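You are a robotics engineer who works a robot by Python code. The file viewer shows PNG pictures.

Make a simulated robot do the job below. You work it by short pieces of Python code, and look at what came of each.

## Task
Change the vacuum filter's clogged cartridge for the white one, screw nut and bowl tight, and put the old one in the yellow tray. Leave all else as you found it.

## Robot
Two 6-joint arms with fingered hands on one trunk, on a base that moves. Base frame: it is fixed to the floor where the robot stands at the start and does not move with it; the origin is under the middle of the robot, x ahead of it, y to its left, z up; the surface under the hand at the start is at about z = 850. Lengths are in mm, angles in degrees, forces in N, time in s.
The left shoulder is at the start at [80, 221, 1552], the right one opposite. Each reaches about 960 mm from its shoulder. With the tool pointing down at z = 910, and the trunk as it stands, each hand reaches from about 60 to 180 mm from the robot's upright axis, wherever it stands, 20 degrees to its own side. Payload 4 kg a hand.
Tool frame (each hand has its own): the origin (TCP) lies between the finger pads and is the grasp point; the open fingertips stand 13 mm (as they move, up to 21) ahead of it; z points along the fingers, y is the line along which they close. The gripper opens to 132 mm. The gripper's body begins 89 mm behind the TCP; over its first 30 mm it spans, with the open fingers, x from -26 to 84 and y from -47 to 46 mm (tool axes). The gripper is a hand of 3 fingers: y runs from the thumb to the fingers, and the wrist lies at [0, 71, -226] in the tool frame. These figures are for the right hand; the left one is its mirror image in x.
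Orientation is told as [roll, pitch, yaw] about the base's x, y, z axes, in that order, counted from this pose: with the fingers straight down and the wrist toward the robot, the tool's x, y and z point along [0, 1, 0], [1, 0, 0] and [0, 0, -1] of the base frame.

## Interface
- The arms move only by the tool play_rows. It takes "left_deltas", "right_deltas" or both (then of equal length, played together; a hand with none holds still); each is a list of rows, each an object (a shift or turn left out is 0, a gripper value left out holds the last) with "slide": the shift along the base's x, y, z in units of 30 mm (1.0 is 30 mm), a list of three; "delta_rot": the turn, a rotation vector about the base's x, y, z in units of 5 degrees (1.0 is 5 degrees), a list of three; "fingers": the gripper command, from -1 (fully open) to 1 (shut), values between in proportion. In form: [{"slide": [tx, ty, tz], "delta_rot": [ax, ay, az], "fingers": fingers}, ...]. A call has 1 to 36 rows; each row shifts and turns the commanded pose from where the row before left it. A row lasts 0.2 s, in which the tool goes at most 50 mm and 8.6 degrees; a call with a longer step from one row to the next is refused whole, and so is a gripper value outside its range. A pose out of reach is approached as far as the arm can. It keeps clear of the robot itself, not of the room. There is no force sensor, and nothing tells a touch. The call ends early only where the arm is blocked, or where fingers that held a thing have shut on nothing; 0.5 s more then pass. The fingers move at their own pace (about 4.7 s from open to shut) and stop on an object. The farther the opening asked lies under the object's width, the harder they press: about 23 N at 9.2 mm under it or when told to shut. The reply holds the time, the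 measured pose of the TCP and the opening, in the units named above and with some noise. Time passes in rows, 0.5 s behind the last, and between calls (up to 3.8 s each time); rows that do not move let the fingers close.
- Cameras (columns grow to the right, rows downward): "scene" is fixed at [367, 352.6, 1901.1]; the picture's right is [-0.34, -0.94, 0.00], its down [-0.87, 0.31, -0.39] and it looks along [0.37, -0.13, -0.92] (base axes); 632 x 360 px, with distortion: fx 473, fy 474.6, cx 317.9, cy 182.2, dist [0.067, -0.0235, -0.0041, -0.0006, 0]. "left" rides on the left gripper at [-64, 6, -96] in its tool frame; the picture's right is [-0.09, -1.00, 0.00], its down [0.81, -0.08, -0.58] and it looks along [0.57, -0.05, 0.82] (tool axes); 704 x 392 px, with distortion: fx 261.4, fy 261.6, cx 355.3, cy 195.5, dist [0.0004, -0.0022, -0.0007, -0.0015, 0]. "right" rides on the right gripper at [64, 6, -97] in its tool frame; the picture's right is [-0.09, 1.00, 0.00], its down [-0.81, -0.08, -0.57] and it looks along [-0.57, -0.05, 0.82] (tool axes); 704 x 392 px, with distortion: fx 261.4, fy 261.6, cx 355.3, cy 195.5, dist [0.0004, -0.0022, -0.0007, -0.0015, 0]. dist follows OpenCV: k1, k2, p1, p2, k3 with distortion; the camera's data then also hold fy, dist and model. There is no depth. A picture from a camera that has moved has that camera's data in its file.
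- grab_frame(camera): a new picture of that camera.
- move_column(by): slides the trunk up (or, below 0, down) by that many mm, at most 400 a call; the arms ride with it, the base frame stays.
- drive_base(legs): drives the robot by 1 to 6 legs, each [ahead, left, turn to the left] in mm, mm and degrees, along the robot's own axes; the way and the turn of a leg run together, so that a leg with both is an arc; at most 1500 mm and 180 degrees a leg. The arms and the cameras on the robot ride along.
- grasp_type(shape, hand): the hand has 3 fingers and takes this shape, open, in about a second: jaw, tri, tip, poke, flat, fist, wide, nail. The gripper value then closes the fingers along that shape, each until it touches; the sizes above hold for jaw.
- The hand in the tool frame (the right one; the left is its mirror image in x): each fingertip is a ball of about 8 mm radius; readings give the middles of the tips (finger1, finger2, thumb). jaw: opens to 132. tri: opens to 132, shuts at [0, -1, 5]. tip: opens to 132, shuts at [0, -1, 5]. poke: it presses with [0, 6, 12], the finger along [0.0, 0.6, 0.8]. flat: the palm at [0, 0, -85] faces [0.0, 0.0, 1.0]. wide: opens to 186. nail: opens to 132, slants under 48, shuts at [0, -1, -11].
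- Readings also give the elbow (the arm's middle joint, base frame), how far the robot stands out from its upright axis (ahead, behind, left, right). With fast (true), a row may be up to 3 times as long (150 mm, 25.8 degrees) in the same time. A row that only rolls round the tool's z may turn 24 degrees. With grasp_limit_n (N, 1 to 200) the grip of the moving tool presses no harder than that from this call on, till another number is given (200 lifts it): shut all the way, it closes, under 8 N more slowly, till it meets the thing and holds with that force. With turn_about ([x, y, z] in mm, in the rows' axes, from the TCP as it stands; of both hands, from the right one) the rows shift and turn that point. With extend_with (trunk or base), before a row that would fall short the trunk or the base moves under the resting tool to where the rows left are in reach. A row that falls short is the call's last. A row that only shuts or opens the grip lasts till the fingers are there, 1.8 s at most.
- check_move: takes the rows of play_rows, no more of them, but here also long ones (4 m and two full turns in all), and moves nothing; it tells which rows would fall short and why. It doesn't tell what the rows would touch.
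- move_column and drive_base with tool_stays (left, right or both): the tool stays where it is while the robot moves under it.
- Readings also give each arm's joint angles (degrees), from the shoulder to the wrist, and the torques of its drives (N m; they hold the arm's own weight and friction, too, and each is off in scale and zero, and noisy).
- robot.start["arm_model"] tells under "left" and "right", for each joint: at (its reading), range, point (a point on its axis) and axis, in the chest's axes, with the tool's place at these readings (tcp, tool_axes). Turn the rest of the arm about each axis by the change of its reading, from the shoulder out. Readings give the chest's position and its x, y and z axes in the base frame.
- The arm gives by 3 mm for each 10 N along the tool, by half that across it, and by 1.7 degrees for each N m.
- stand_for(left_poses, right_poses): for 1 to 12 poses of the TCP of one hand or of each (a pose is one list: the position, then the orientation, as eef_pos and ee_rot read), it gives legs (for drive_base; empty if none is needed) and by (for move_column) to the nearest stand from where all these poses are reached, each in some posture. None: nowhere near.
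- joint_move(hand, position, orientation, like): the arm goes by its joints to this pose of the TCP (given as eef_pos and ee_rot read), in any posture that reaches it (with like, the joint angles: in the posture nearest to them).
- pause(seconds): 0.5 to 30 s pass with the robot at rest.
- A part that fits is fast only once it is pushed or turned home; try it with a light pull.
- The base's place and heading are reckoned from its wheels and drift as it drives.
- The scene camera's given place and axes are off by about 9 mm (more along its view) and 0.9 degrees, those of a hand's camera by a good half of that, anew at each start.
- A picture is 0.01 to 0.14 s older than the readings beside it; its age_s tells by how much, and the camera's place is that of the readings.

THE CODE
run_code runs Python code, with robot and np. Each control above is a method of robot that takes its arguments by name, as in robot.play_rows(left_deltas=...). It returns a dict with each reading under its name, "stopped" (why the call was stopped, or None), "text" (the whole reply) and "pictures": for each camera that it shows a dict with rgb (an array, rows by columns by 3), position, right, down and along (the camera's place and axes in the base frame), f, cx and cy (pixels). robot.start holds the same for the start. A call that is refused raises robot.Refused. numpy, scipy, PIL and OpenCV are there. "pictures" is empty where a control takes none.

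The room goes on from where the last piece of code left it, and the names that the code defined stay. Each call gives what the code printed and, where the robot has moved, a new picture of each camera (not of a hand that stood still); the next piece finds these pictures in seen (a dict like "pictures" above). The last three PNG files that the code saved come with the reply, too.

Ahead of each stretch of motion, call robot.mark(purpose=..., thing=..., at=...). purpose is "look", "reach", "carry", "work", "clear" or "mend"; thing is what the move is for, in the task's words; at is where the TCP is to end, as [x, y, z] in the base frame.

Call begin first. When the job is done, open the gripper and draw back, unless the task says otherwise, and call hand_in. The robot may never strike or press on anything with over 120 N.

Request:
begin()

```text
The code runs in /workdir/runs/start0.
time_s: 0.0
left_eef_pos: [323.3, 711.9, 1018.9]
left_ee_rot: [-0.2, 0.0, 0.1]
left_gripper_width: 131.9
left_shape: jaw
left_fingertips: [[-11.6, 74.2, 4.3], [11.9, 74.3, 4.7], [0.2, -75.1, 4.0]]
left_joint angles: [57.6, 33.0, 0.0, 61.4, -36.3, -113.6, -66.8]
left_joint torques: [-0.49, 25.84, 0.24, 5.11, -0.6, -0.12, 0.08]
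left_elbow: [205.5, 419.5, 1259.4]
right_eef_pos: [610.0, -31.7, 985.9]
right_ee_rot: [-0.1, 0.2, 0.0]
right_gripper_width: 132.0
right_shape: jaw
right_fingertips: [[12.1, 73.9, 5.7], [-12.0, 74.5, 5.4], [-0.3, -75.5, 3.2]]
right_joint angles: [-17.3, 46.8, 0.0, 30.9, 12.3, -115.8, 18.9]
right_joint torques: [1.7, 28.5, -0.47, 4.3, 0.31, -0.8, -0.06]
right_elbow: [361.7, -131.2, 1319.8]
trunk travel left (down, up): [-805.0, 35.0]
robot x, y, heading: [-1.8, 1.4, 0.1]
stands out: [743.0, 290.0, 765.0, 308.0]
chest position: [3.3, 1.8, 1552.4]
chest axes: [[1.0, 0.0, -0.0029], [0.0, 1.0, -0.0019], [0.0029, 0.0019, 1.0]]
at 0 s; pictures: scene, right, left
```

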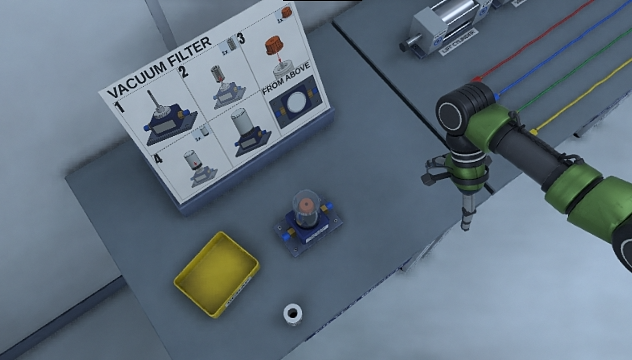

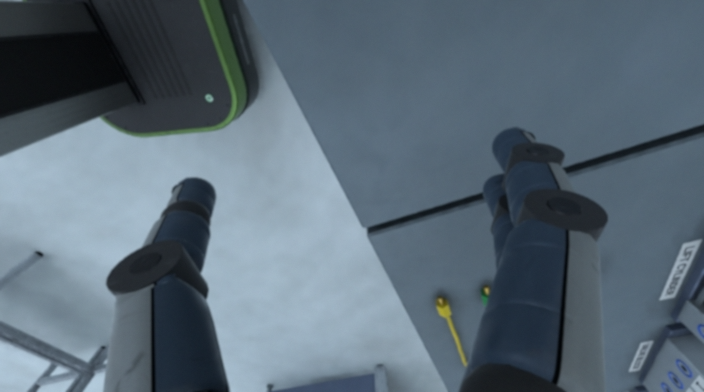

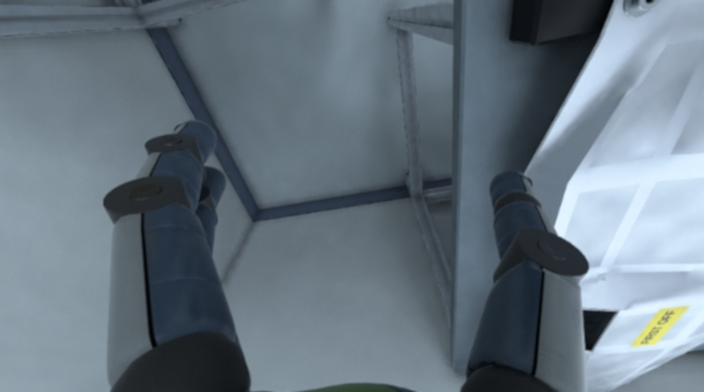

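```python
import numpy as np, cv2, json
from PIL import Image
print(robot.start.keys())
print({k:v for k,v in robot.start.items() if k not in ('pictures','text')})
p=robot.start['pictures']['scene']
print({k:v for k,v in p.items() if k!='rgb'})
ims=[]
for i in range(12):
    r=robot.grab_frame(camera='scene')
    ims.append(r['pictures']['scene']['rgb'].astype(float))
print(r['text'])
av=np.mean(ims,0)
def crop(a,x0,y0,x1,y1,s,name,g=1.0):
    c=np.clip(a[y0:y1,x0:x1],0,255)
    c=255*(c/255)**g
    c=cv2.resize(c.astype(np.float32),None,fx=s,fy=s,interpolation=cv2.INTER_CUBIC)
    Image.fromarray(np.clip(c,0,255).astype(np.uint8)).save(name)
crop(av,90,0,350,220,5,'a.png',0.8)
crop(av,160,170,360,340,6,'b.png',0.7)
```

```text
dict_keys(['stopped', 'text', 'time_s', 'left_eef_pos', 'left_ee_rot', 'left_gripper_width', 'left_shape', 'left_fingertips', 'left_joint angles', 'left_joint torques', 'left_elbow', 'right_eef_pos', 'right_ee_rot', 'right_gripper_width', 'right_shape', 'right_fingertips', 'right_joint angles', 'right_joint torques', 'right_elbow', 'trunk travel left (down, up)', 'robot x, y, heading', 'stands out', 'chest position', 'chest axes', 'pictures', 'arm_model'])
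{'stopped': None, 'time_s': 0.0, 'left_eef_pos': [323.3, 711.9, 1018.9], 'left_ee_rot': [-0.2, 0.0, 0.1], 'left_gripper_width': 131.9, 'left_shape': 'jaw', 'left_fingertips': [[-11.6, 74.2, 4.3], [11.9, 74.3, 4.7], [0.2, -75.1, 4.0]], 'left_joint angles': [57.6, 33.0, 0.0, 61.4, -36.3, -113.6, -66.8], 'left_joint torques': [-0.49, 25.84, 0.24, 5.11, -0.6, -0.12, 0.08], 'left_elbow': [205.5, 419.5, 1259.4], 'right_eef_pos': [610.0, -31.7, 985.9], 'right_ee_rot': [-0.1, 0.2, 0.0], 'right_gripper_width': 132.0, 'right_shape': 'jaw', 'right_fingertips': [[12.1, 73.9, 5.7], [-12.0, 74.5, 5.4], [-0.3, -75.5, 3.2]], 'right_joint angles': [-17.3, 46.8, 0.0, 30.9, 12.3, -115.8, 18.9], 'right_joint torques': [1.7, 28.5, -0.47, 4.3, 0.31, -0.8, -0.06], 'right_elbow': [361.7, -131.2, 1319.8], 'trunk travel left (down, up)': [-805.0, 35.0], 'robot x, y, heading': [-1.8, 1.4, 0.1], 'stands out': [743.0, 290.0, 765.0, 308.0], 'chest position': [3.3, 1.8, 1552.4], 'chest axes': [[1.0, 0.0, -0.0029], [0.0, 1.0, -0.0019], [0.0029, 0.0019, 1.0]], 'arm_model': {'left': {'at': [57.59, 32.95, 0.0, 61.44, -36.26, -113.65, -66.77], 'range': [[-107.0, 107.0], [-66.0, 124.0], [0.0, 0.0], [2.0, 147.0], [-164.0, 164.0], [-115.0, 115.0], [-172.0, 172.0]], 'point': [[75.3, 217.7, 104.4], [75.6, 217.9, 0.8], [108.6, 269.8, -93.4], [202.8, 417.6, -292.5], [262.9, 512.2, -321.6], [387.1, 708.0, -303.1], [342.4, 708.1, -356.9]], 'axis': [[-0.0029, -0.0019, 1.0], [0.8443, -0.5359, 0.0014], [0.0, 0.0, 0.0], [0.8443, -0.5359, 0.0014], [-0.5341, -0.8416, -0.0797], [0.7067, -0.3928, -0.5884], [0.6392, -0.0019, 0.769]], 'slides': [False, False, False, False, False, False, False], 'tcp': [317.5, 708.5, -529.0], 'tool_axes': [[-0.0001, 1.0, 0.0026], [1.0, 0.0001, 0.0047], [0.0047, 0.0026, -1.0]]}, 'right': {'at':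 [-17.34, 46.81, 0.0, 30.91, 12.3, -115.8, 18.86], 'range': [[-107.0, 107.0], [-66.0, 124.0], [0.0, 0.0], [2.0, 147.0], [-164.0, 164.0], [-115.0, 115.0], [-172.0, 172.0]], 'point': [[75.3, -223.9, 103.5], [75.6, -223.7, -0.1], [154.1, -199.1, -76.8], [362.0, -134.1, -228.0], [456.6, -104.5, -288.1], [673.6, -36.7, -336.7], [628.9, -36.5, -390.6]], 'axis': [[0.0029, 0.0019, -1.0], [0.2981, -0.9545, -0.0009], [0.0, 0.0, 0.0], [0.2981, -0.9545, -0.0009], [0.9333, 0.2916, -0.2094], [0.2486, -0.9458, -0.2092], [-0.6394, 0.002, -0.7689]], 'slides': [False, False, False, False, False, False, False], 'tcp': [603.9, -36.1, -562.7], 'tool_axes': [[-0.0001, 1.0, 0.0026], [1.0, 0.0001, 0.0044], [0.0044, 0.0026, -1.0]]}}}
{'position': array([ 367. ,  352.6, 1901.1]), 'right': array([-0.3385, -0.941 ,  0.    ]), 'down': array([-0.8654,  0.3113, -0.3926]), 'along': array([ 0.3695, -0.1329, -0.9197]), 'f': 473.0, 'cx': 317.9, 'cy': 182.2, 'fy': 474.6, 'dist': array([ 0.067 , -0.0235, -0.0041, -0.0006,  0.    ]), 'model': 'radial', 'age_s': 0.051}
taken
at 0 s; pictures: a.png, b.png
```

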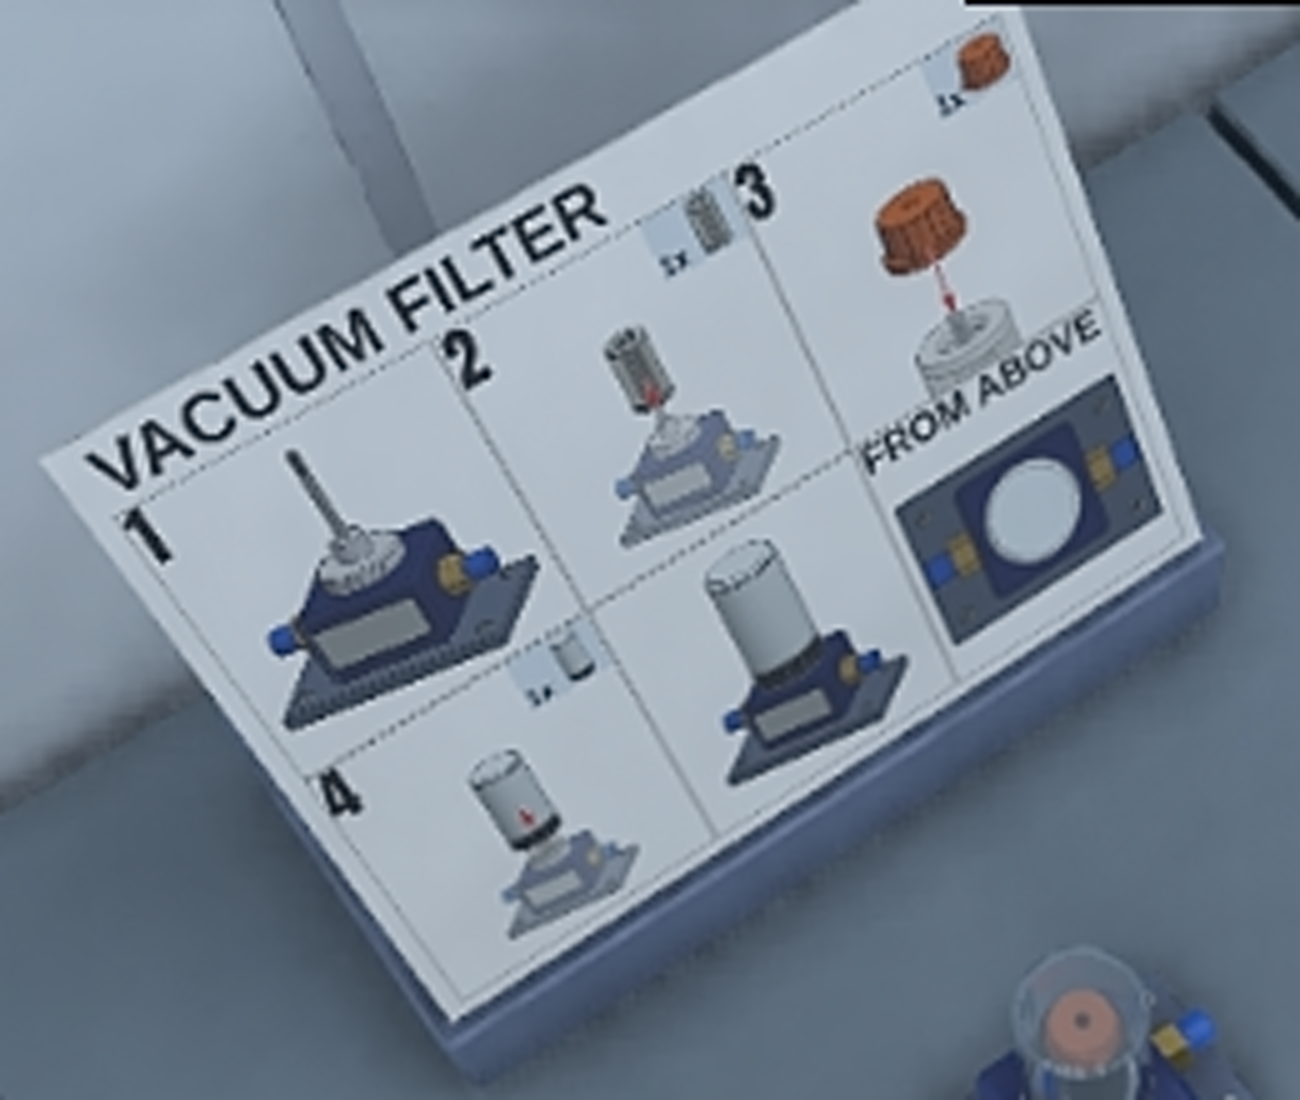

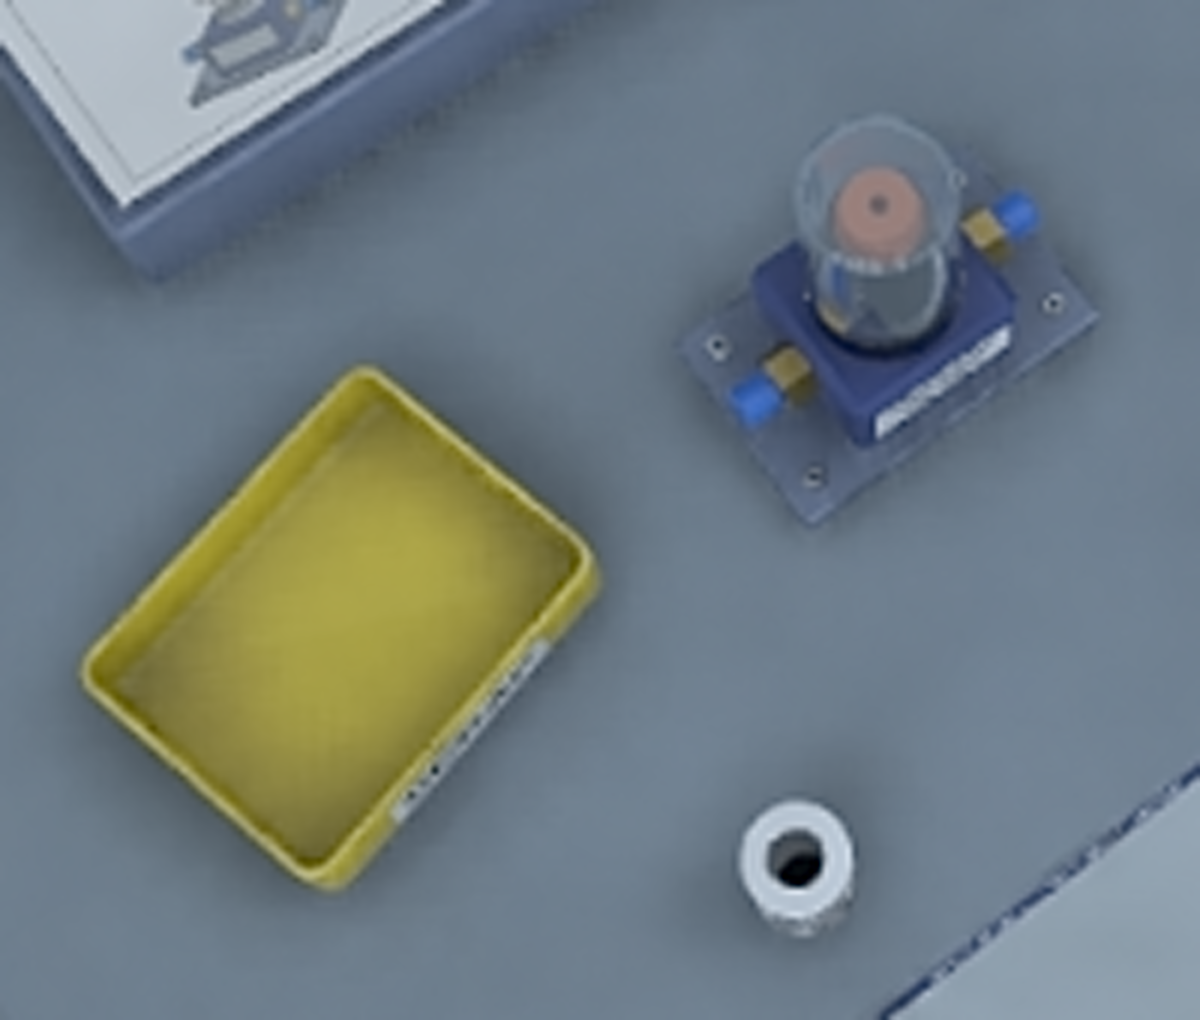

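```python
from scipy.spatial.transform import Rotation as Rot
def K(p): return np.array([[p['f'],0,p['cx']],[0,p.get('fy',p['f']),p['cy']],[0,0,1.]])
def Rc(p): return np.array([p['right'],p['down'],p['along']],float)
def ray(p,u,v):
    n=cv2.undistortPoints(np.array([[[u,v]]],float),K(p),np.array(p['dist'],float))[0,0]
    d=Rc(p).T@np.array([n[0],n[1],1.]); return d/np.linalg.norm(d)
def onz(p,u,v,z):
    d=ray(p,u,v); o=np.array(p['position'],float); return o+d*(z-o[2])/d[2]
def proj(p,X):
    X=np.atleast_2d(np.array(X,float)); Xc=(X-np.array(p['position']))@Rc(p).T
    return cv2.projectPoints(Xc,np.zeros(3),np.zeros(3),K(p),np.array(p['dist'],float))[0][:,0]
np.set_printoptions(precision=1,suppress=True,linewidth=160)
S=robot.start['pictures']['scene']; S0=av.copy()
def b(u,v): return (160+(u+.5)/6-.5,170+(v+.5)/6-.5)
for n,(u,v),z in [('plate L',(680,345),855),('plate F',(810,522),855),('plate R',(1098,316),855),('scr',(716,346),855),('scr',(814,476),855),('scr',(1053,302),855),('scr',(957,178),855),
  ('bowl top',(878,193),980),('bowl l',(797,193),980),('bowl r',(960,193),980),('nut',(878,205),960),('cart top',(796,858),910),('cl',(741,858),910),('cr',(853,858),910),('cart bot',(802,935),850),
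  ('tray',(365,368),885),('tray',(85,675),885),('tray',(320,880),885),('tray',(595,560),885),('edge',(885,1015),850),('edge',(1198,770),850),('stand',(155,280),850)]:
    print(n,onz(S,*b(u,v),z))
for uv in [(66,178),(170,358),(490,192),(333,22),(335,120),(98,92),(292,0)]: print(uv,onz(S,*uv,850))
R_=robot.start['pictures']['right']
print({k:v for k,v in R_.items() if k!='rgb'})
for uv in [(368,232),(245,0),(700,130)]: print(uv,onz(R_,*uv,850))
```

```text
plate L [716.6 337.3 855. ]
plate F [634.1 312.3 855. ]
plate R [673.  181.6 855. ]
scr [711.6 324.4 855. ]
scr [650.3 305.3 855. ]
scr [684.3 196.  855. ]
scr [745.1 213.6 855. ]
bowl top [704.  257.9 980. ]
bowl l [713.5 284.3 980. ]
bowl r [694.4 231.1 980. ]
nut [707.1 257.3 960. ]
cart top [512.1 355.8 910. ]
cl [518.5 373.3 910. ]
cr [505.6 337.6 910. ]
cart bot [495.1 362.3 850. ]
tray [737.8 450.4 885. ]
tray [661.7 572.6 885. ]
tray [565.  512.6 885. ]
tray [639.6 391.2 885. ]
edge [459.8 343.4 850. ]
edge [500.8 208.5 850. ]
stand [812.5 520.7 850. ]
(66, 178) [1001.3  762.2  850. ]
(170, 358) [521.5 621.5 850. ]
(490, 192) [ 626.5 -175.4  850. ]
(333, 22) [1230.1   -2.7  850. ]
(335, 120) [936.4 101.4 850. ]
(98, 92) [1217.4  649.6  850. ]
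(292, 0) [1342.2   80.   850. ]
{'position': array([ 614.7,   31.7, 1082.1]), 'right': array([ 1. , -0.1, -0. ]), 'down': array([-0.1, -0.8,  0.6]), 'along': array([-0.1, -0.6, -0.8]), 'f': 261.4, 'cx': 355.3, 'cy': 195.5, 'fy': 261.6, 'dist': array([ 0., -0., -0., -0.,  0.]), 'model': 'radial', 'age_s': 0.037}
(368, 232) [ 609.5 -186.8  850. ]
(245, 0) [536.9  44.8 850. ]
(700, 130) [926.1 -87.  850. ]
at 0 s; pictures: none, as the robot has not moved
```

```python
from scipy.optimize import least_squares
AM=robot.start['arm_model']
R0=np.array([[0,1,0],[1,0,0],[0,0,-1.]]).T
def Rtool(rpy): return Rot.from_euler('xyz',rpy,degrees=True).as_matrix()@R0
def rpy_of(R): return Rot.from_matrix(R@R0.T).as_euler('xyz',degrees=True)
def fk(h,q,full=False):
    m=AM[h]; R=np.eye(3); t=np.zeros(3); pts=[]
    for i in range(7):
        a=np.array(m['axis'][i]); p=np.array(m['point'][i]); pts.append(R@p+t)
        if np.linalg.norm(a)<.5: continue
        Ri=Rot.from_rotvec(a/np.linalg.norm(a)*np.radians(q[i]-m['at'][i])).as_matrix()
        t=t+R@(p-Ri@p); R=R@Ri
    P=R@np.array(m['tcp'])+t; RT=R@np.array(m['tool_axes']).T
    return (P,RT,pts) if full else (P,RT)
IDX=[0,1,3,4,5,6]
def ik(h,P,R,q0,chest,CR=np.eye(3)):
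    Pc=CR.T@(np.array(P)-chest); Rcc=CR.T@R
    def f(x):
        q=np.zeros(7); q[IDX]=x; p,r=fk(h,q)
        return np.r_[p-Pc,200*Rot.from_matrix(r@Rcc.T).as_rotvec()]
    s=least_squares(f,np.array(q0,float)[IDX],method='lm',max_nfev=200)
    q=np.zeros(7); q[IDX]=s.x
    rg=np.array(AM[h]['range'])[IDX]
    return q,np.linalg.norm(s.fun),min((s.x-rg[:,0]).min(),(rg[:,1]-s.x).min())
chest=np.array(robot.start['chest position']); CR=np.array(robot.start['chest axes']).T
for h in ['left','right']:
  for sg in (1,-1):
    q=AM[h]['at']; print(h,sg)
    for yaw in range(0,361,30):
        q,e,mg=ik(h,[692,259,965],Rtool([0,0,sg*yaw]),q,chest,CR)
        print(sg*yaw,q,round(e,1),round(mg,1))
        if e>1: q[3]=20
```

```text
left 1
0 [   3.3   55.8    0.    12.1   -2.2 -100.3   -3. ] 35.3 10.1
30 [  6.2  55.6   0.   12.1  15.2 -98.   21.7] 31.6 10.1
60 [  8.7  54.9   0.   12.1  30.  -90.2  45. ] 18.9 10.1
90 [ 10.2  51.8   0.   16.9  40.  -80.   68.6] 0.0 14.9
120 [  9.9  36.2   0.   46.4  39.5 -71.4 100.8] 0.0 43.6
150 [  7.7  29.4   0.   58.   27.9 -57.1 133.3] 0.0 38.7
180 [  4.1  26.7   0.   62.2   3.5 -49.1 174.5] 0.0 -2.5
210 [  0.4  28.3   0.   59.6 -23.1 -54.2 217.5] 0.0 -45.5
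240 [ -2.2  34.2   0.   49.9 -37.9 -67.8 251.8] 0.0 -79.8
270 [ -2.9  45.4   0.   29.5 -40.6 -80.4 282. ] 0.0 -110.0
300 [ -1.8  54.7   0.   12.1 -33.  -87.6 309.6] 14.7 -137.6
330 [  0.4  55.4   0.   12.1 -19.2 -96.6 332.5] 29.3 -160.5
360 [   3.3   55.8    0.    12.1   -2.2 -100.3  357. ] 35.3 -185.0
left -1
0 [   3.3   55.8    0.    12.1   -2.2 -100.3   -3. ] 35.3 10.1
-30 [  0.4  55.4   0.   12.1 -19.2 -96.6 -27.5] 29.3 10.1
-60 [ -1.8  54.7   0.   12.1 -33.  -87.6 -50.4] 14.7 10.1
-90 [ -2.9  45.4   0.   29.5 -40.6 -80.4 -78. ] 0.0 27.5
-120 [  -2.2   34.2    0.    49.9  -37.9  -67.8 -108.2] 0.0 47.2
-150 [   0.4   28.3    0.    59.6  -23.1  -54.2 -142.5] 0.0 29.5
-180 [   4.1   26.7    0.    62.2    3.5  -49.1 -185.5] 0.0 -13.5
-210 [   7.7   29.4    0.    58.    27.9  -57.1 -226.7] 0.0 -54.7
-240 [   9.9   36.2    0.    46.4   39.5  -71.4 -259.2] 0.0 -87.2
-270 [  10.2   51.8    0.    16.9   40.   -80.  -291.4] 0.0 -119.4
-300 [   8.7   54.9    0.    12.1   30.   -90.2 -315. ] 18.9 -143.0
-330 [   6.2   55.6    0.    12.1   15.2  -98.  -338.3] 31.6 -166.3
-360 [   3.3   55.8    0.    12.1   -2.2 -100.3 -363. ] 35.3 -191.0
right 1
0 [-35.6  58.2   0.   12.1  22.1 -78.6  29. ] 129.4 10.1
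30 [-37.6  58.6   0.   12.1   4.9 -83.3   6.3] 136.5 10.1
60 [-39.6  58.4   0.   12.1 -13.  -81.8 -16.9] 134.3 10.1
90 [-41.3  57.8   0.   12.1 -29.  -74.7 -39. ] 123.3 10.1
120 [-42.2  56.9   0.   12.1 -41.1 -63.  -59.6] 105.8 10.1
150 [-42.1  56.    0.   12.1 -48.  -48.2 -80.4] 86.1 10.1
180 [ -40.8   55.3    0.    12.1  -45.6  -31.8 -106.8] 69.0 10.1
210 [ -38.7   55.     0.    12.1  -15.9  -18.6 -158.3] 60.1 10.1
240 [ -36.4   55.1    0.    12.1   35.2  -23.5 -230.9] 62.9 -58.9
270 [ -34.7   55.6    0.    12.1   48.5  -39.4 -266.7] 76.2 -94.7
300 [ -34.    56.4    0.    12.1   45.7  -55.3 -289.4] 95.2 -117.4
330 [ -34.3   57.4    0.    12.1   36.1  -68.8 -309.8] 114.5 -137.8
360 [ -35.6   58.2    0.    12.1   22.1  -78.6 -331. ] 129.4 -159.0
right -1
0 [-35.6  58.2   0.   12.1  22.1 -78.6  29. ] 129.4 10.1
-30 [-34.3  57.4   0.   12.1  36.1 -68.8  50.2] 114.5 10.1
-60 [-34.   56.4   0.   12.1  45.7 -55.3  70.6] 95.2 10.1
-90 [-34.7  55.6   0.   12.1  48.5 -39.4  93.3] 76.2 10.1
-120 [-36.4  55.1   0.   12.1  35.2 -23.5 129.1] 62.9 10.1
-150 [-38.7  55.    0.   12.1 -15.9 -18.6 201.7] 60.1 -29.7
-180 [-40.8  55.3   0.   12.1 -45.6 -31.8 253.2] 69.0 -81.2
-210 [-42.1  56.    0.   12.1 -48.  -48.2 279.6] 86.1 -107.6
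-240 [-42.2  56.9   0.   12.1 -41.1 -63.  300.4] 105.8 -128.4
-270 [-41.3  57.8   0.   12.1 -29.  -74.7 321. ] 123.3 -149.0
-300 [-39.6  58.4   0.   12.1 -13.  -81.8 343.1] 134.3 -171.1
-330 [-37.5  58.6   0.   12.1   4.9 -83.3 366.3] 136.5 -194.3
-360 [-35.6  58.2   0.   12.1  22.1 -78.6 389. ] 129.4 -217.0
at 0 s; pictures: none, as the robot has not moved
```

```python
def sweep(h,P,chest,CR=np.eye(3),y0=0,step=20,lim=160):
    out={}
    for sg in (1,-1):
        q=[0,40,0,40,0,-100,0]
        for yaw in range(0,lim+1,step):
            q,e,mg=ik(h,P,Rtool([0,0,y0+sg*yaw]),q,chest,CR)
            out[sg*yaw]=(q.copy(),e,mg)
            if q[3]<15: q[3]=25
    return out
for dx in (-100,-50,0,60,120):
  for dz in (0,-60,-120,-180,-240,-300):
    s=''
    for z in (900,960,1060):
        o=sweep('left',[692,259,z],chest+[dx,0,dz])
        s+='  '+''.join('x' if o[y][1]>1 else ('L' if o[y][2]<2 else '.') for y in sorted(o))+' q4=%3.0f q6=%4.0f'%(o[0][0][3],o[0][0][5])
    print(dx,dz,s)
```

```text
-100 0   xxxxxxxxxxxxxxxxx q4= 12 q6= -82  xxxxxxxxxxxxxxxxx q4= 12 q6= -89  ..xxxxxxxxxxxxx.. q4= 12 q6=-102
-100 -60   xxxxxxxxxxxxxxxxx q4= 12 q6= -89  .xxxxxxxxxxxxxxx. q4= 12 q6= -97  ...xxxxxxxxxxx... q4= 12 q6=-108
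-100 -120   .xxxxxxxxxxxxxxx. q4= 12 q6= -97  ...xxxxxxxxxxxx.. q4= 12 q6=-104  ....xxxxxxxxxx... q4= 12 q6=-115
-100 -180   ...xxxxxxxxxxxx.. q4= 12 q6=-104  ...xxxxxxxxxxx... q4= 12 q6=-111  ....xxxxxxxxx.... q4= 12 q6=-121
-100 -240   ...xxxxxxxxxxx... q4= 12 q6=-111  ....xxxxxxxxx.... q4= 12 q6=-117  ....xxxxxxxxx.... q4= 12 q6=-126
-100 -300   ....xxxxxxxxx.... q4= 12 q6=-117  ....xxxxxxxxx.... q4= 12 q6=-122  ....xxxxxxxxx.... q4= 12 q6=-130
-50 0   xxxxxxxxxxxxxxxxx q4= 12 q6= -86  ..xxxxxxxxxxxxx.. q4= 12 q6= -95  ....xxxxxxxxx.... q4= 12 q6=-107
-50 -60   ..xxxxxxxxxxxxx.. q4= 12 q6= -95  ....xxxxxxxxxx... q4= 12 q6=-102  .....xxxxxxx..... q4= 12 q6=-114
-50 -120   ....xxxxxxxxxx... q4= 12 q6=-102  .....xxxxxxxx.... q4= 12 q6=-110  ......xxxxx...... q4= 12 q6=-121
-50 -180   .....xxxxxxxx.... q4= 12 q6=-110  .....xxxxxxx..... q4= 12 q6=-117  .....LxxxxxLL.... q4= 12 q6=-127
-50 -240   .....xxxxxxx..... q4= 12 q6=-117  .....LxxxxxL..... q4= 12 q6=-123  ....LLLxxxxLL.... q4= 12 q6=-132
-50 -300   .....LxxxxxL..... q4= 12 q6=-123  ....LLLxxxxLL.... q4= 12 q6=-129  ....LLLxxxxLLL... q4= 12 q6=-137
0 0   ...xxxxxxxxxxxx.. q4= 12 q6= -91  ....xxxxxxxxx.... q4= 12 q6=-100  .......xxxx...... q4= 12 q6=-113
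0 -60   ....xxxxxxxxx.... q4= 12 q6=-100  ......xxxxxx..... q4= 12 q6=-108  .....LLLLLLL..... q4= 26 q6=-127
0 -120   ......xxxxxx..... q4= 12 q6=-108  ......LxxxLL..... q4= 12 q6=-115  ....LLLLLLLLL.... q4= 39 q6=-138
0 -180   ......LxxxLL..... q4= 12 q6=-115  .....LLLLLLLL.... q4= 32 q6=-131  ....LLLLLLLLLL... q4= 46 q6=-146
0 -240   .....LLLLLLLL.... q4= 32 q6=-131  ....LLLLLLLLL.... q4= 42 q6=-141  ...LLLLLLLLLLL... q4= 48 q6=-153
0 -300   ....LLLLLLLLL.... q4= 42 q6=-141  ....LLLLLLLLLL... q4= 47 q6=-149  ...LLLLLLLLLLLL.. q4= 48 q6=-158
60 0   .....xxxxxxx..... q4= 12 q6= -96  ........xx....... q4= 12 q6=-105  .....LLLLLLL..... q4= 51 q6=-133
60 -60   ........xx....... q4= 12 q6=-105  ......LLLLLL..... q4= 42 q6=-126  ....LLLLLLLLL.... q4= 60 q6=-143
60 -120   ......LLLLLL..... q4= 42 q6=-126  .....LLLLLLLL.... q4= 55 q6=-137  ....LLLLLLLLLL... q4= 66 q6=-151
60 -180   .....LLLLLLLL.... q4= 55 q6=-137  ....LLLLLLLLL.... q4= 63 q6=-146  ...LLLLLLLLLLL... q4= 70 q6=-159
60 -240   ....LLLLLLLLL.... q4= 63 q6=-146  ....LLLLLLLLLL... q4= 68 q6=-154  ..LLLLLLLLLLLLL.. q4= 72 q6=-165
60 -300   ....LLLLLLLLLL... q4= 68 q6=-154  ...LLLLLLLLLLL... q4= 71 q6=-161  LLLLLLLLLLLLLLLL. q4= 72 q6=-170
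120 0   ................. q4= 33 q6=-110  ......LLLLLL..... q4= 54 q6=-125  .....LLLLLLLL.... q4= 72 q6=-142
120 -60   ......LLLLLL..... q4= 54 q6=-125  .....LLLLLLL..... q4= 66 q6=-136  ....LLLLLLLLL.... q4= 79 q6=-151
120 -120   .....LLLLLLL..... q4= 66 q6=-136  ....LLLLLLLLL.... q4= 75 q6=-145  ...LLLLLLLLLLL... q4= 84 q6=-159
120 -180   ....LLLLLLLLL.... q4= 75 q6=-145  ....LLLLLLLLLL... q4= 81 q6=-154  ...LLLLLLLLLLLL.. q4= 87 q6=-167
120 -240   ....LLLLLLLLLL... q4= 81 q6=-154  ...LLLLLLLLLLL... q4= 85 q6=-162  LLLLLLLLLLLLLLLL. q4= 89 q6=-173
120 -300   ...LLLLLLLLLLL... q4= 85 q6=-162  ..LLLLLLLLLLLLL.. q4= 88 q6=-169  LLLLLLLLLLLLLLLLL q4= 89 q6=-182
at 0 s; pictures: none, as the robot has not moved
```

```python
crop(av,400,60,632,290,5,'a.png',0.7)
L_=robot.start['pictures']['left']
for z in (0,150,300):
    print(z,[onz(R_,*uv,z) for uv in [(258,80),(243,0),(235,122),(140,137)]])
print('left table',[onz(L_,*uv,850) for uv in [(458,0),(455,360),(600,0)]], 'leg foot',onz(L_,415,200,0),'wall corner',onz(L_,255,220,0))
# right arm, filter at distance r from joint 1
for r_ in (500,515,530,540,550,560):
    s=''
    for z in (965,980,995):
        o=sweep('right',[75.3+r_,-223.9,z],np.array([0,0,1552.4+35]),CR)
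        s+='  '+''.join('x' if o[y][1]>1 else ('L' if o[y][2]<2 else '.') for y in sorted(o))+' q4=%3.0f q6=%4.0f'%(o[0][0][3],o[0][0][5])
    print(r_,s)
print(robot.stand_for(right_poses=[[697,260,978,0,0,y] for y in (-120,-60,0,30,60,90,150,200)],left_poses=[[697,260,950,0,0,-110],[697,260,1060,0,0,-110],[651,482,900,0,0,-110],[512,356,890,0,0,-110]]))
```

```text
0 [array([ 218.8, -152.8,    0. ]), array([245.3,  93.3,   0. ]), array([  71.2, -305.6,    0. ]), array([-366.6, -333.2,    0. ])]
150 [array([ 273.7, -127.2,  150. ]), array([296.5,  84.8, 150. ]), array([ 146.6, -258.8,  150. ]), array([-230.6, -282.7,  150. ])]
300 [array([ 328.6, -101.6,  300. ]), array([347.7,  76.2, 300. ]), array([ 221.9, -212.1,  300. ]), array([ -94.6, -232.1,  300. ])]
left table [array([246.8, 632.3, 850. ]), array([  48.8, 1257.2,  850. ]), array([131.4, 620.9, 850. ])] leg foot [ -60.1 1427.     0. ] wall corner [ 796.9 1646.3    0. ]
500   .......LLL....... q4= 43 q6=-118  ......LLLLL...... q4= 48 q6=-121  ......LLLLL...... q4= 52 q6=-124
515   .......LLL....... q4= 35 q6=-114  ......LLLLL...... q4= 41 q6=-118  ......LLLLL...... q4= 45 q6=-122
530   ................. q4= 19 q6=-106  .......LLL....... q4= 31 q6=-114  ......LLLLL...... q4= 37 q6=-118
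540   .......xxx....... q4= 12 q6=-102  ................. q4= 18 q6=-107  .......LLL....... q4= 30 q6=-115
550   ......xxxxx...... q4= 12 q6=-101  .......xxx....... q4= 12 q6=-104  ................. q4= 15 q6=-107
560   ......xxxxx...... q4= 12 q6=-100  ......xxxxx...... q4= 12 q6=-103  .......xxx....... q4= 12 q6=-105
{'stopped': None, 'text': 'legs: None\nby: None', 'legs': None, 'by': None, 'pictures': {}}
at 0 s; pictures: scene, a.png
```

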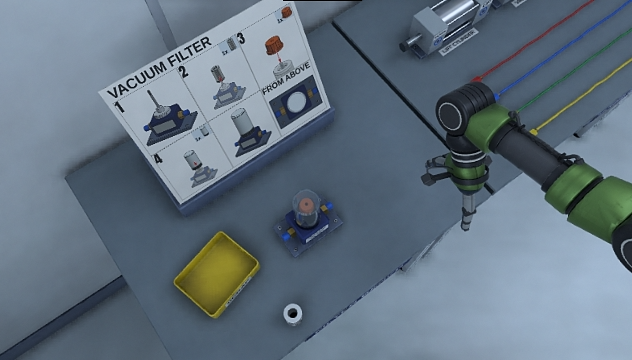

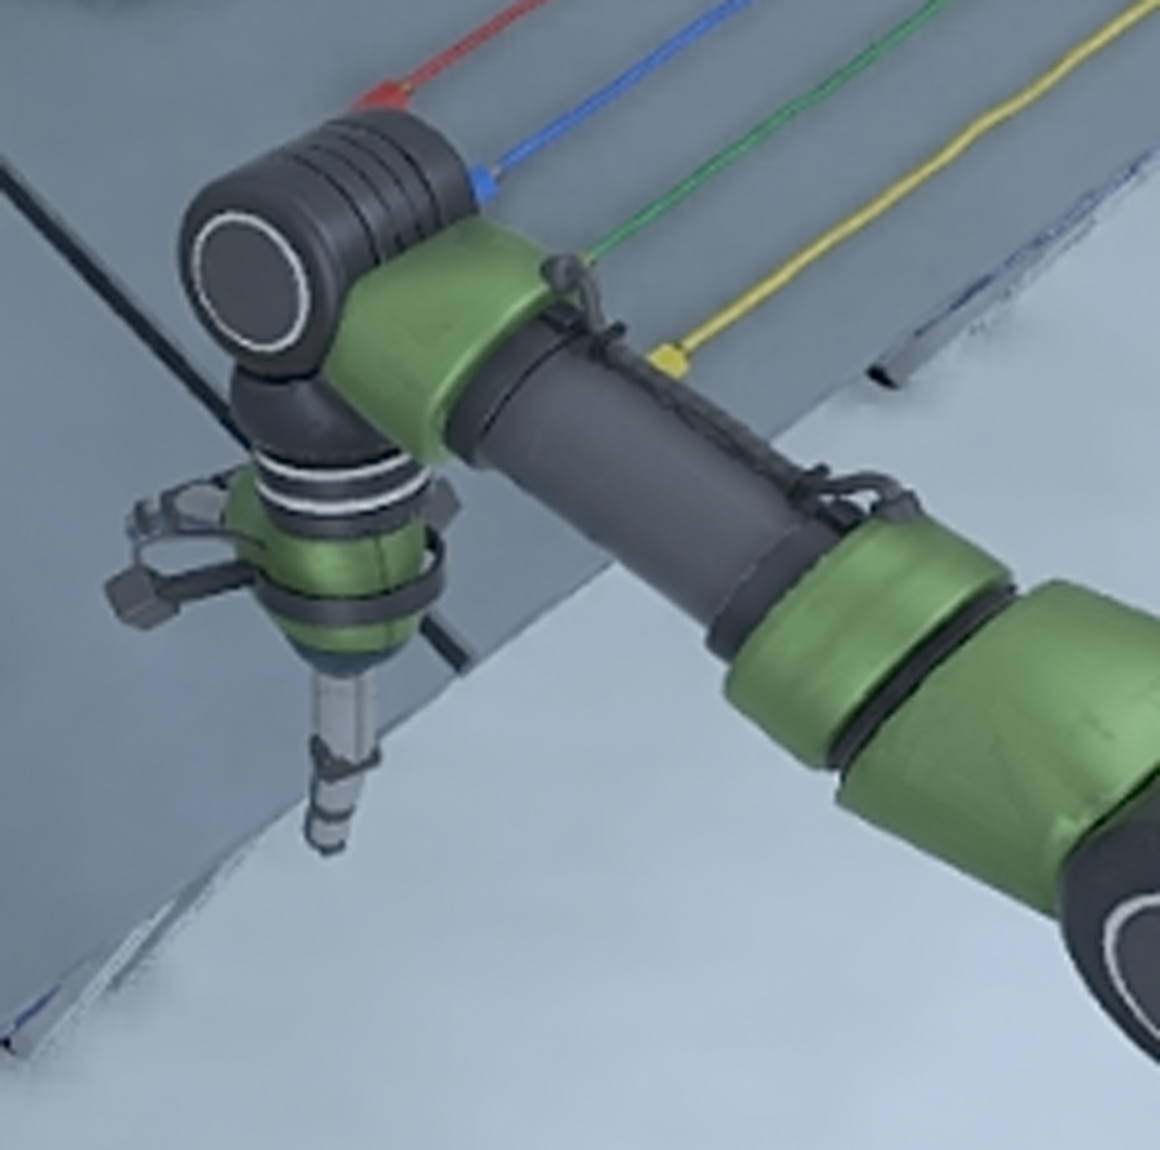

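```python
def Rz(a): return Rot.from_euler('z',a,degrees=True).as_matrix()
def Rv(ax,a): ax=np.array(ax,float); return Rot.from_rotvec(ax/np.linalg.norm(ax)*np.radians(a)).as_matrix()
def slerp(A,B,s): return Rot.from_rotvec(s*Rot.from_matrix(B@A.T).as_rotvec()).as_matrix()@A
def ss(s,a=0,b=1):
    t=np.clip((s-a)/(b-a),0,1); return t*t*(3-2*t)
last=robot.start
def meas(r,h): return np.array(r[h+'_eef_pos'],float),Rtool(r[h+'_ee_rot'])
cmd={h:meas(last,h) for h in ('left','right')}
def sample(fn,v=36,w=8.0,n=None):
    s=np.linspace(0,1,401); ps=[fn(x) for x in s]
    d=np.array([max(np.linalg.norm(b_[0]-a_[0])/v,np.degrees(Rot.from_matrix(b_[1]@a_[1].T).magnitude())/w,1e-9) for a_,b_ in zip(ps,ps[1:])])
    c=np.r_[0,np.cumsum(d)]
    if n is None: n=int(np.ceil(c[-1]+1.6))
    wt=np.array([min(1,(i+1)*0.4,(n-i)*0.4) for i in range(n)])
    return [fn(x) for x in np.interp(np.cumsum(wt)/wt.sum()*c[-1],c,s)]
def torows(h,poses,fingers=None):
    P,R=cmd[h]; rows=[]
    for i,(p,r) in enumerate(poses):
        row={'slide':((p-P)/30).tolist(),'delta_rot':(np.degrees(Rot.from_matrix(r@R.T).as_rotvec())/5).tolist()}
        if fingers and i in fingers: row['fingers']=float(fingers[i])
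        rows.append(row); P,R=p,r
    return rows
def gv(w): return float(np.clip(1-2*w/132,-1,1))
def show(r,hs=('left','right')):
    print('t',r.get('time_s'),'stopped',r['stopped'],'chest',r.get('chest position'))
    for h in hs:
        print(h,'pos',r[h+'_eef_pos'],'rot',r[h+'_ee_rot'],'w',r[h+'_gripper_width'],'| cmd',cmd[h][0],rpy_of(cmd[h][1]))
        print('   q',r[h+'_joint angles'],'tq',r[h+'_joint torques'],'tips',r[h+'_fingertips'])
def simq(h,poses):
    q=last[h+'_joint angles']; ch=np.array(last['chest position']); C=np.array(last['chest axes']).T
    for p,r in poses:
        q,e,mg=ik(h,p,r,q,ch,C); print(p,rpy_of(r),q,round(e,1),round(mg,1))
TH=20.5; BP=np.array([146,55,0.])
def pre(P,R): return Rz(-TH)@(np.array(P,float)-BP),Rz(-TH)@R
RL=Rtool([0,0,-135]); RL=RL@Rv([0,1,0],33)
print('left cam dir',RL@np.array([.57,-.05,.82]),'z',RL[:,2])
PLw,RLw=pre([588,369,995],RL)
PRw,RRw=pre([697,260,1070],Rtool([0,0,-46]))
P0l,R0l=cmd['left']; P0r,R0r=cmd['right']
def fl(s):
    p=P0l+(PLw-P0l)*ss(s,0.15,1)+np.array([60,20,0])*np.sin(np.pi*ss(s,0.15,1))
    return p,slerp(R0l,Rtool([0,0,-135-TH]),s)@Rv([0,1,0],33*ss(s,0.3,1))
def fr(s):
    return P0r+(PRw-P0r)*ss(s,0.25,1)**1.3+np.array([0,0,-6])*np.sin(np.pi*min(1,s/0.5)),slerp(R0r,RRw,s)
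pl=sample(fl,v=42); pr=sample(fr,n=len(pl))
simq('left',pl); simq('right',pr)
print(robot.check_move(left_deltas=torows('left',pl),right_deltas=torows('right',pr))['text'])
```

```text
left cam dir [ 0.7 -0.6 -0.4] z [ 0.4 -0.4 -0.8]
[ 323.3  711.9 1018.9] [-0.2 -0.  -3. ] [  57.2   33.4    0.    60.2  -36.8 -111.7  -68.7] 0.0 3.3
[ 323.3  711.9 1018.9] [-0.2 -0.  -9.1] [  56.9   32.1    0.    62.5  -38.3 -108.9  -74.2] 0.0 6.1
[ 323.3  711.9 1018.9] [ -0.2  -0.  -16.7] [  56.5   30.4    0.    65.3  -39.6 -105.2  -80.9] 0.0 9.8
[ 323.4  711.8 1018.9] [ -0.2  -0.  -24.4] [  56.3   28.7    0.    68.2  -40.2 -101.3  -87.4] 0.0 13.7
[ 328.2  705.4 1018.6] [ -0.2  -0.  -32. ] [ 55.4  26.5   0.   71.5 -40.4 -97.9 -93.4] 0.0 17.1
[ 339.8  690.2 1017.9] [ -0.2  -0.1 -39.7] [ 53.5  23.9   0.   75.5 -40.1 -95.3 -98.6] 0.0 19.7
[ 357.1  667.2 1016.8] [ -0.1  -0.1 -47.3] [  50.5   21.1    0.    79.6  -39.6  -93.3 -102.9] 0.0 21.7
[ 378.8  637.7 1015.4] [  0.4  -0.1 -55. ] [  46.7   17.9    0.    84.   -38.9  -91.5 -106.2] 0.0 23.5
[ 401.7  604.7 1013.9] [  1.7  -0.1 -62.1] [  42.4   14.7    0.    88.3  -38.   -89.7 -108.3] 0.0 25.3
[ 423.3  570.9 1012.4] [  3.4  -0.1 -68.6] [  38.1   11.7    0.    92.   -37.   -87.7 -109.4] 0.0 27.3
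[ 443.4  536.1 1010.8] [  5.4  -0.1 -74.8] [  33.8    8.9    0.    95.4  -35.9  -85.6 -109.9] 0.0 29.4
[ 461.4  500.3 1009.3] [  7.6  -0.1 -80.8] [  29.5    6.2    0.    98.4  -34.8  -83.3 -110. ] 0.0 31.7
[ 477.1  463.3 1007.7] [ 10.   -0.1 -86.6] [  25.2    3.5    0.   101.1  -33.6  -80.8 -109.8] 0.0 34.2
[ 490.3  425.4 1006.1] [ 12.6  -0.1 -92.5] [  20.9    0.9    0.   103.4  -32.3  -77.9 -109.5] 0.0 37.1
[ 500.9  386.7 1004.5] [ 15.2  -0.1 -98.3] [  16.7   -1.5    0.   105.5  -31.   -74.8 -109.1] 0.0 40.2
[ 509.1  347.4 1003. ] [  17.9   -0.1 -104.3] [  12.5   -3.9    0.   107.2  -29.5  -71.4 -108.8] 0.0 39.8
[ 514.9  307.7 1001.4] [  20.7   -0.1 -110.5] [   8.4   -6.1    0.   108.5  -27.7  -67.6 -108.8] 0.0 38.5
[518.9 267.8 999.9] [  23.6   -0.1 -117.1] [   4.6   -7.9    0.   109.4  -25.5  -63.5 -109.5] 0.0 37.6
[521.4 228.8 998.4] [  26.4   -0.  -124.2] [   1.3   -9.3    0.   109.7  -22.3  -59.  -111.4] 0.0 37.3
[522.7 194.6 997.1] [  28.9   -0.  -131.5] [  -1.1  -10.     0.   109.4  -17.8  -54.6 -115.3] 0.0 37.6
[523.4 167.  996. ] [  30.9   -0.  -138.8] [  -2.2  -10.1    0.   108.6  -11.5  -50.8 -121.8] 0.0 38.4
[523.8 148.  995.3] [  32.3   -0.  -146.3] [  -1.9   -9.5    0.   107.4   -3.1  -48.4 -131.4] 0.0 39.6
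[524.  140.3 995. ] [  32.9   -0.  -152.4] [  -0.6   -8.6    0.   106.3    4.9  -48.  -141.2] 0.0 30.8
[524.  139.3 995. ] [  33.     0.  -155.5] [   0.4   -7.9    0.   105.7    9.1  -48.4 -146.5] 0.0 25.5
[610.  -31.7 985.2] [-0.1  0.2 -1.2] [ -17.4   51.     0.    22.2   12.7 -111.4   19.2] 0.0 3.6
[610.  -31.7 983.9] [-0.1  0.2 -3.6] [ -17.2   50.6    0.    22.7   14.1 -111.    21.3] 0.0 4.0
[610.  -31.7 982.4] [-0.1  0.2 -6.5] [ -16.9   50.     0.    23.6   15.8 -110.7   24.1] 0.0 4.3
[610.  -31.7 981.2] [-0.1  0.2 -9.5] [ -16.6   49.3    0.    24.8   17.5 -110.4   26.8] 0.0 4.6
[610.  -31.7 980.4] [ -0.1   0.2 -12.5] [ -16.3   48.5    0.    26.3   19.2 -110.2   29.6] 0.0 4.8
[610.  -31.7 979.9] [ -0.1   0.1 -15.4] [ -16.    47.5    0.    28.    20.9 -110.1   32.5] 0.0 4.9
[610.  -31.7 980. ] [ -0.1   0.1 -18.4] [ -15.7   46.5    0.    30.    22.5 -110.    35.5] 0.0 5.0
[609.8 -31.4 981.2] [ -0.1   0.1 -21.4] [ -15.4   45.4    0.    32.4   24.2 -110.1   38.6] 0.0 4.9
[609.4 -30.8 983.8] [ -0.1   0.1 -24.3] [ -15.2   44.     0.    35.4   25.9 -110.4   42. ] 0.0 4.6
[608.6 -29.8 987.9] [ -0.1   0.1 -27.3] [ -15.1   42.6    0.    38.7   27.6 -110.9   45.5] 0.0 4.1
[607.6 -28.3 993.5] [ -0.1   0.1 -30.3] [ -15.    41.2    0.    42.3   29.4 -111.4   49.3] 0.0 3.6
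[ 606.2  -26.4 1000.4] [ -0.1   0.1 -33.3] [ -15.    39.8    0.    46.    31.1 -111.9   53.3] 0.0 3.1
[ 604.5  -24.1 1006.7] [ -0.1   0.1 -36.2] [ -15.    38.5    0.    49.3   32.7 -112.1   57.2] 0.0 2.9
[ 602.6  -21.5 1013.9] [ -0.1   0.1 -39.2] [ -15.1   37.3    0.    52.7   34.3 -112.1   61.2] 0.0 2.9
[ 600.6  -18.6 1021.6] [ -0.1   0.1 -42.2] [ -15.2   36.2    0.    55.9   35.8 -112.1   65.2] 0.0 2.9
[ 598.5  -15.6 1029.8] [ -0.1   0.  -45.1] [ -15.3   35.1    0.    59.1   37.1 -112.    69.3] 0.0 3.0
[ 596.3  -12.6 1038. ] [ -0.1   0.  -48.1] [ -15.5   34.2    0.    62.1   38.3 -111.7   73.3] 0.0 3.3
[ 594.2   -9.7 1046. ] [ -0.    0.  -51.1] [ -15.7   33.3    0.    64.9   39.3 -111.2   77.2] 0.0 3.8
[ 592.3   -7.  1053.3] [ -0.   0. -54.] [ -15.9   32.5    0.    67.5   40.2 -110.6   81. ] 0.0 4.4
[ 590.6   -4.7 1059.8] [ -0.   0. -57.] [ -16.    31.8    0.    69.8   40.8 -109.8   84.5] 0.0 5.2
[ 589.2   -2.8 1064.9] [ -0.   0. -60.] [ -16.1   31.1    0.    71.8   41.2 -108.8   87.8] 0.0 6.2
[ 588.3   -1.5 1068.4] [ -0.    0.  -62.9] [ -16.2   30.5    0.    73.4   41.5 -107.6   90.9] 0.0 7.4
[ 587.9   -1.  1069.8] [ -0.    0.  -65.3] [ -16.2   30.     0.    74.5   41.5 -106.4   93.1] 0.0 8.6
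[ 587.9   -0.9 1070. ] [  0.    0.  -66.5] [ -16.2   29.7    0.    74.9   41.5 -105.8   94.1] 0.0 9.2
every row is in reach
left fingertips at the last pose, as now bent (base frame): [[452.0, 115.0, 985.0], [461.0, 96.0, 998.0], [592.0, 168.0, 993.0]]
right fingertips at the last pose, as now bent (base frame): [[626.0, -66.0, 1067.0], [604.0, -76.0, 1066.0], [556.0, 66.0, 1067.0]]
at 0 s; pictures: scene
```

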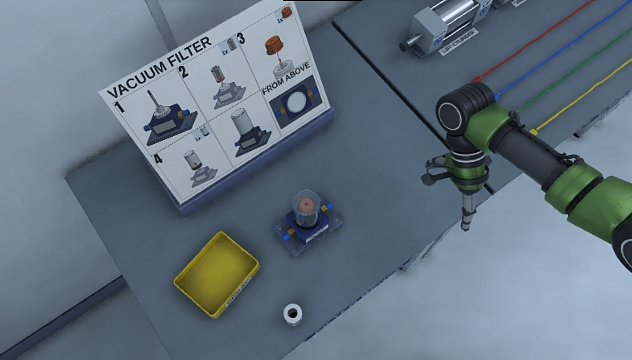

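```python
PLw=np.array([578,379,1000.])
def fl(s):
    return P0l+(PLw-P0l)*s+np.array([22,17,0])*np.sin(np.pi*s),slerp(R0l,Rtool([0,0,-132]),s)@Rv([0,1,0],33*ss(s,0.3,1))
def fr(s):
    return P0r+(PRw-P0r)*ss(s,0.25,1)**1.3,slerp(R0r,RRw,s)
pl=sample(fl,v=42); pr=sample(fr,n=len(pl))
simq('left',pl)
print(robot.check_move(left_deltas=torows('left',pl),right_deltas=torows('right',pr))['text'])
```

```text
[ 331.1  705.1 1018.4] [-0.2 -0.  -3.1] [  56.2   33.1    0.    60.7  -36.6 -112.4  -68. ] 0.0 2.6
[ 346.7  691.6 1017.5] [-0.2 -0.  -9.5] [  53.8   31.3    0.    63.5  -37.8 -110.8  -72.1] 0.0 4.2
[ 366.1  674.6 1016.4] [ -0.2  -0.  -17.5] [  50.8   29.3    0.    66.7  -38.9 -108.6  -76.9] 0.0 6.4
[ 385.1  657.3 1015.2] [ -0.2  -0.  -25.4] [  47.8   27.5    0.    69.4  -39.8 -106.2  -81.6] 0.0 8.8
[ 403.7  639.6 1014.1] [ -0.2  -0.  -33.4] [  44.8   25.8    0.    71.9  -40.3 -103.6  -86. ] 0.0 11.4
[ 421.7  621.5 1013. ] [ -0.1  -0.1 -41.4] [  41.9   24.2    0.    74.2  -40.5 -100.8  -90.4] 0.0 14.2
[ 438.8  603.1 1011.8] [  0.9  -0.1 -49.3] [ 39.1  22.1   0.   77.3 -40.4 -97.5 -94.2] 0.0 17.5
[ 454.9  584.6 1010.7] [  3.   -0.1 -57. ] [ 36.5  19.4   0.   81.1 -39.8 -93.5 -97.5] 0.0 21.5
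[ 469.8  566.2 1009.7] [  5.8  -0.1 -64.5] [  34.3   16.4    0.    85.1  -38.5  -88.9 -100.3] 0.0 26.1
[ 483.6  547.7 1008.6] [  9.1  -0.1 -71.7] [  32.5   13.3    0.    88.9  -36.6  -83.7 -102.8] 0.0 31.3
[ 496.5  529.2 1007.6] [ 12.7  -0.1 -78.8] [  31.1   10.3    0.    92.2  -33.9  -78.1 -105.5] 0.0 36.9
[ 508.7  510.3 1006.6] [ 16.5  -0.1 -85.9] [  30.2    7.6    0.    95.   -30.4  -72.2 -108.5] 0.0 42.8
[ 520.3  491.1 1005.6] [ 20.3  -0.1 -92.9] [  29.7    5.2    0.    96.9  -25.8  -66.1 -112.3] 0.0 48.9
[ 531.5  471.2 1004.6] [  23.9   -0.  -100. ] [  29.5    3.4    0.    98.1  -20.1  -60.3 -117.2] 0.0 48.9
[ 542.6  450.6 1003.5] [  27.2   -0.  -107.3] [  29.4    2.2    0.    98.3  -13.1  -55.2 -123.7] 0.0 48.3
[ 553.6  429.2 1002.5] [  30.    -0.  -114.8] [  29.3    1.8    0.    97.7   -4.9  -51.3 -131.6] 0.0 40.4
[ 564.6  406.8 1001.4] [  32.    -0.  -122.5] [  28.9    2.2    0.    96.3    3.7  -49.2 -140.6] 0.0 31.4
[ 573.5  388.3 1000.5] [  32.9   -0.  -128.8] [  28.2    3.2    0.    94.8   10.1  -48.9 -147.9] 0.0 24.1
[ 578.  379. 1000.] [  33.    0. -132.] [  27.7    3.8    0.    93.9   12.8  -49.1 -151.4] 0.0 20.6
every row is in reach
left fingertips at the last pose, as now bent (base frame): [[522.0, 328.0, 990.0], [537.0, 315.0, 1003.0], [629.0, 432.0, 998.0]]
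right fingertips at the last pose, as now bent (base frame): [[626.0, -66.0, 1067.0], [604.0, -76.0, 1067.0], [555.0, 66.0, 1067.0]]
at 0 s; pictures: scene
```

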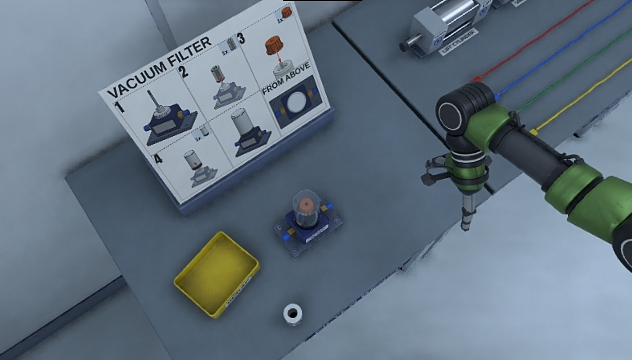

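```python
LOG=[]; V={}
def play(left=None,right=None,fl_=None,fr_=None,**kw):
    global last
    a={}
    if left is not None: a['left_deltas']=torows('left',left,fl_)
    if right is not None: a['right_deltas']=torows('right',right,fr_)
    r=robot.play_rows(**a,**kw)
    if left is not None: cmd['left']=left[-1]
    if right is not None: cmd['right']=right[-1]
    last=r; LOG.append(r)
    show(r,[h for h,x in (('left',left),('right',right)) if x is not None])
    return r
def snap(cam,name=None,n=6):
    ps=[robot.grab_frame(camera=cam)['pictures'][cam] for i in range(n)]
    p=dict(ps[-1]); p['rgb']=np.mean([x['rgb'].astype(float) for x in ps],0)
    for k in ('position','right','down','along'): p[k]=np.mean([x[k] for x in ps],0)
    p['sd']=np.std([x['position'] for x in ps],0)
    if cam!='scene': p['tool']=meas(last,cam)
    if name: V[name]=p
    return p
robot.mark(purpose='reach',thing='bowl',at=[697,260,1070])
r=play(left=pl,right=pr)
print(r['text'])
p=snap('left','L1'); print(p['sd']); crop(p['rgb'],0,0,704,392,2,'a.png',0.8)
p=snap('right','R1'); p=snap('scene','S1')
```

```text
t 5.2 stopped None chest [3.4, -0.1, 1550.6]
left pos [575.8, 379.5, 1001.1] rot [33.2, 0.1, -132.2] w 131.9 | cmd [ 578.  379. 1000.] [  33.    0. -132.]
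   q [28.0, 3.0, 0.0, 95.2, 13.6, -49.4, -152.0] tq [-0.14, 13.95, 0.34, 5.49, 0.55, 0.51, 0.07] tips [[-11.6, 74.2, 4.3], [11.9, 74.3, 4.7], [0.2, -75.1, 4.0]]
right pos [585.5, -2.6, 1070.5] rot [0.0, -0.3, -66.4] w 132.0 | cmd [ 587.9   -0.9 1070. ] [  0.    0.  -66.5]
   q [-16.1, 28.5, 0.0, 77.3, 41.4, -106.8, 94.6] tq [1.99, 23.28, -0.4, 5.09, 0.47, -0.34, -0.01] tips [[12.1, 73.9, 5.7], [-12.0, 74.5, 5.4], [-0.3, -75.5, 3.2]]
time_s: 5.2
left_eef_pos: [575.8, 379.5, 1001.1]
left_ee_rot: [33.2, 0.1, -132.2]
left_gripper_width: 131.9
left_shape: jaw
left_fingertips: [[-11.6, 74.2, 4.3], [11.9, 74.3, 4.7], [0.2, -75.1, 4.0]]
left_joint angles: [28.0, 3.0, 0.0, 95.2, 13.6, -49.4, -152.0]
left_joint torques: [-0.14, 13.95, 0.34, 5.49, 0.55, 0.51, 0.07]
left_elbow: [132.2, 249.6, 1179.4]
right_eef_pos: [585.5, -2.6, 1070.5]
right_ee_rot: [0.0, -0.3, -66.4]
right_gripper_width: 132.0
right_shape: jaw
right_fingertips: [[12.1, 73.9, 5.7], [-12.0, 74.5, 5.4], [-0.3, -75.5, 3.2]]
right_joint angles: [-16.1, 28.5, 0.0, 77.3, 41.4, -106.8, 94.6]
right_joint torques: [1.99, 23.28, -0.4, 5.09, 0.47, -0.34, -0.01]
right_elbow: [285.3, -162.8, 1238.1]
left joints allow a turn about the tool's z of: [10.0, -120.0]
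right joints allow a turn about the tool's z of: [80.0, -10.0]
trunk travel left (down, up): [-805.0, 35.0]
robot x, y, heading: [-1.8, 1.4, 0.1]
stands out: [674.0, 290.0, 478.0, 308.0]
chest position: [3.4, -0.1, 1550.6]
chest axes: [[1.0, 0.0, -0.0025], [0.0, 1.0, -0.0008], [0.0025, 0.0008, 1.0]]
[0. 0. 0.]
at 5 s; pictures: scene, right, left, a.png
```

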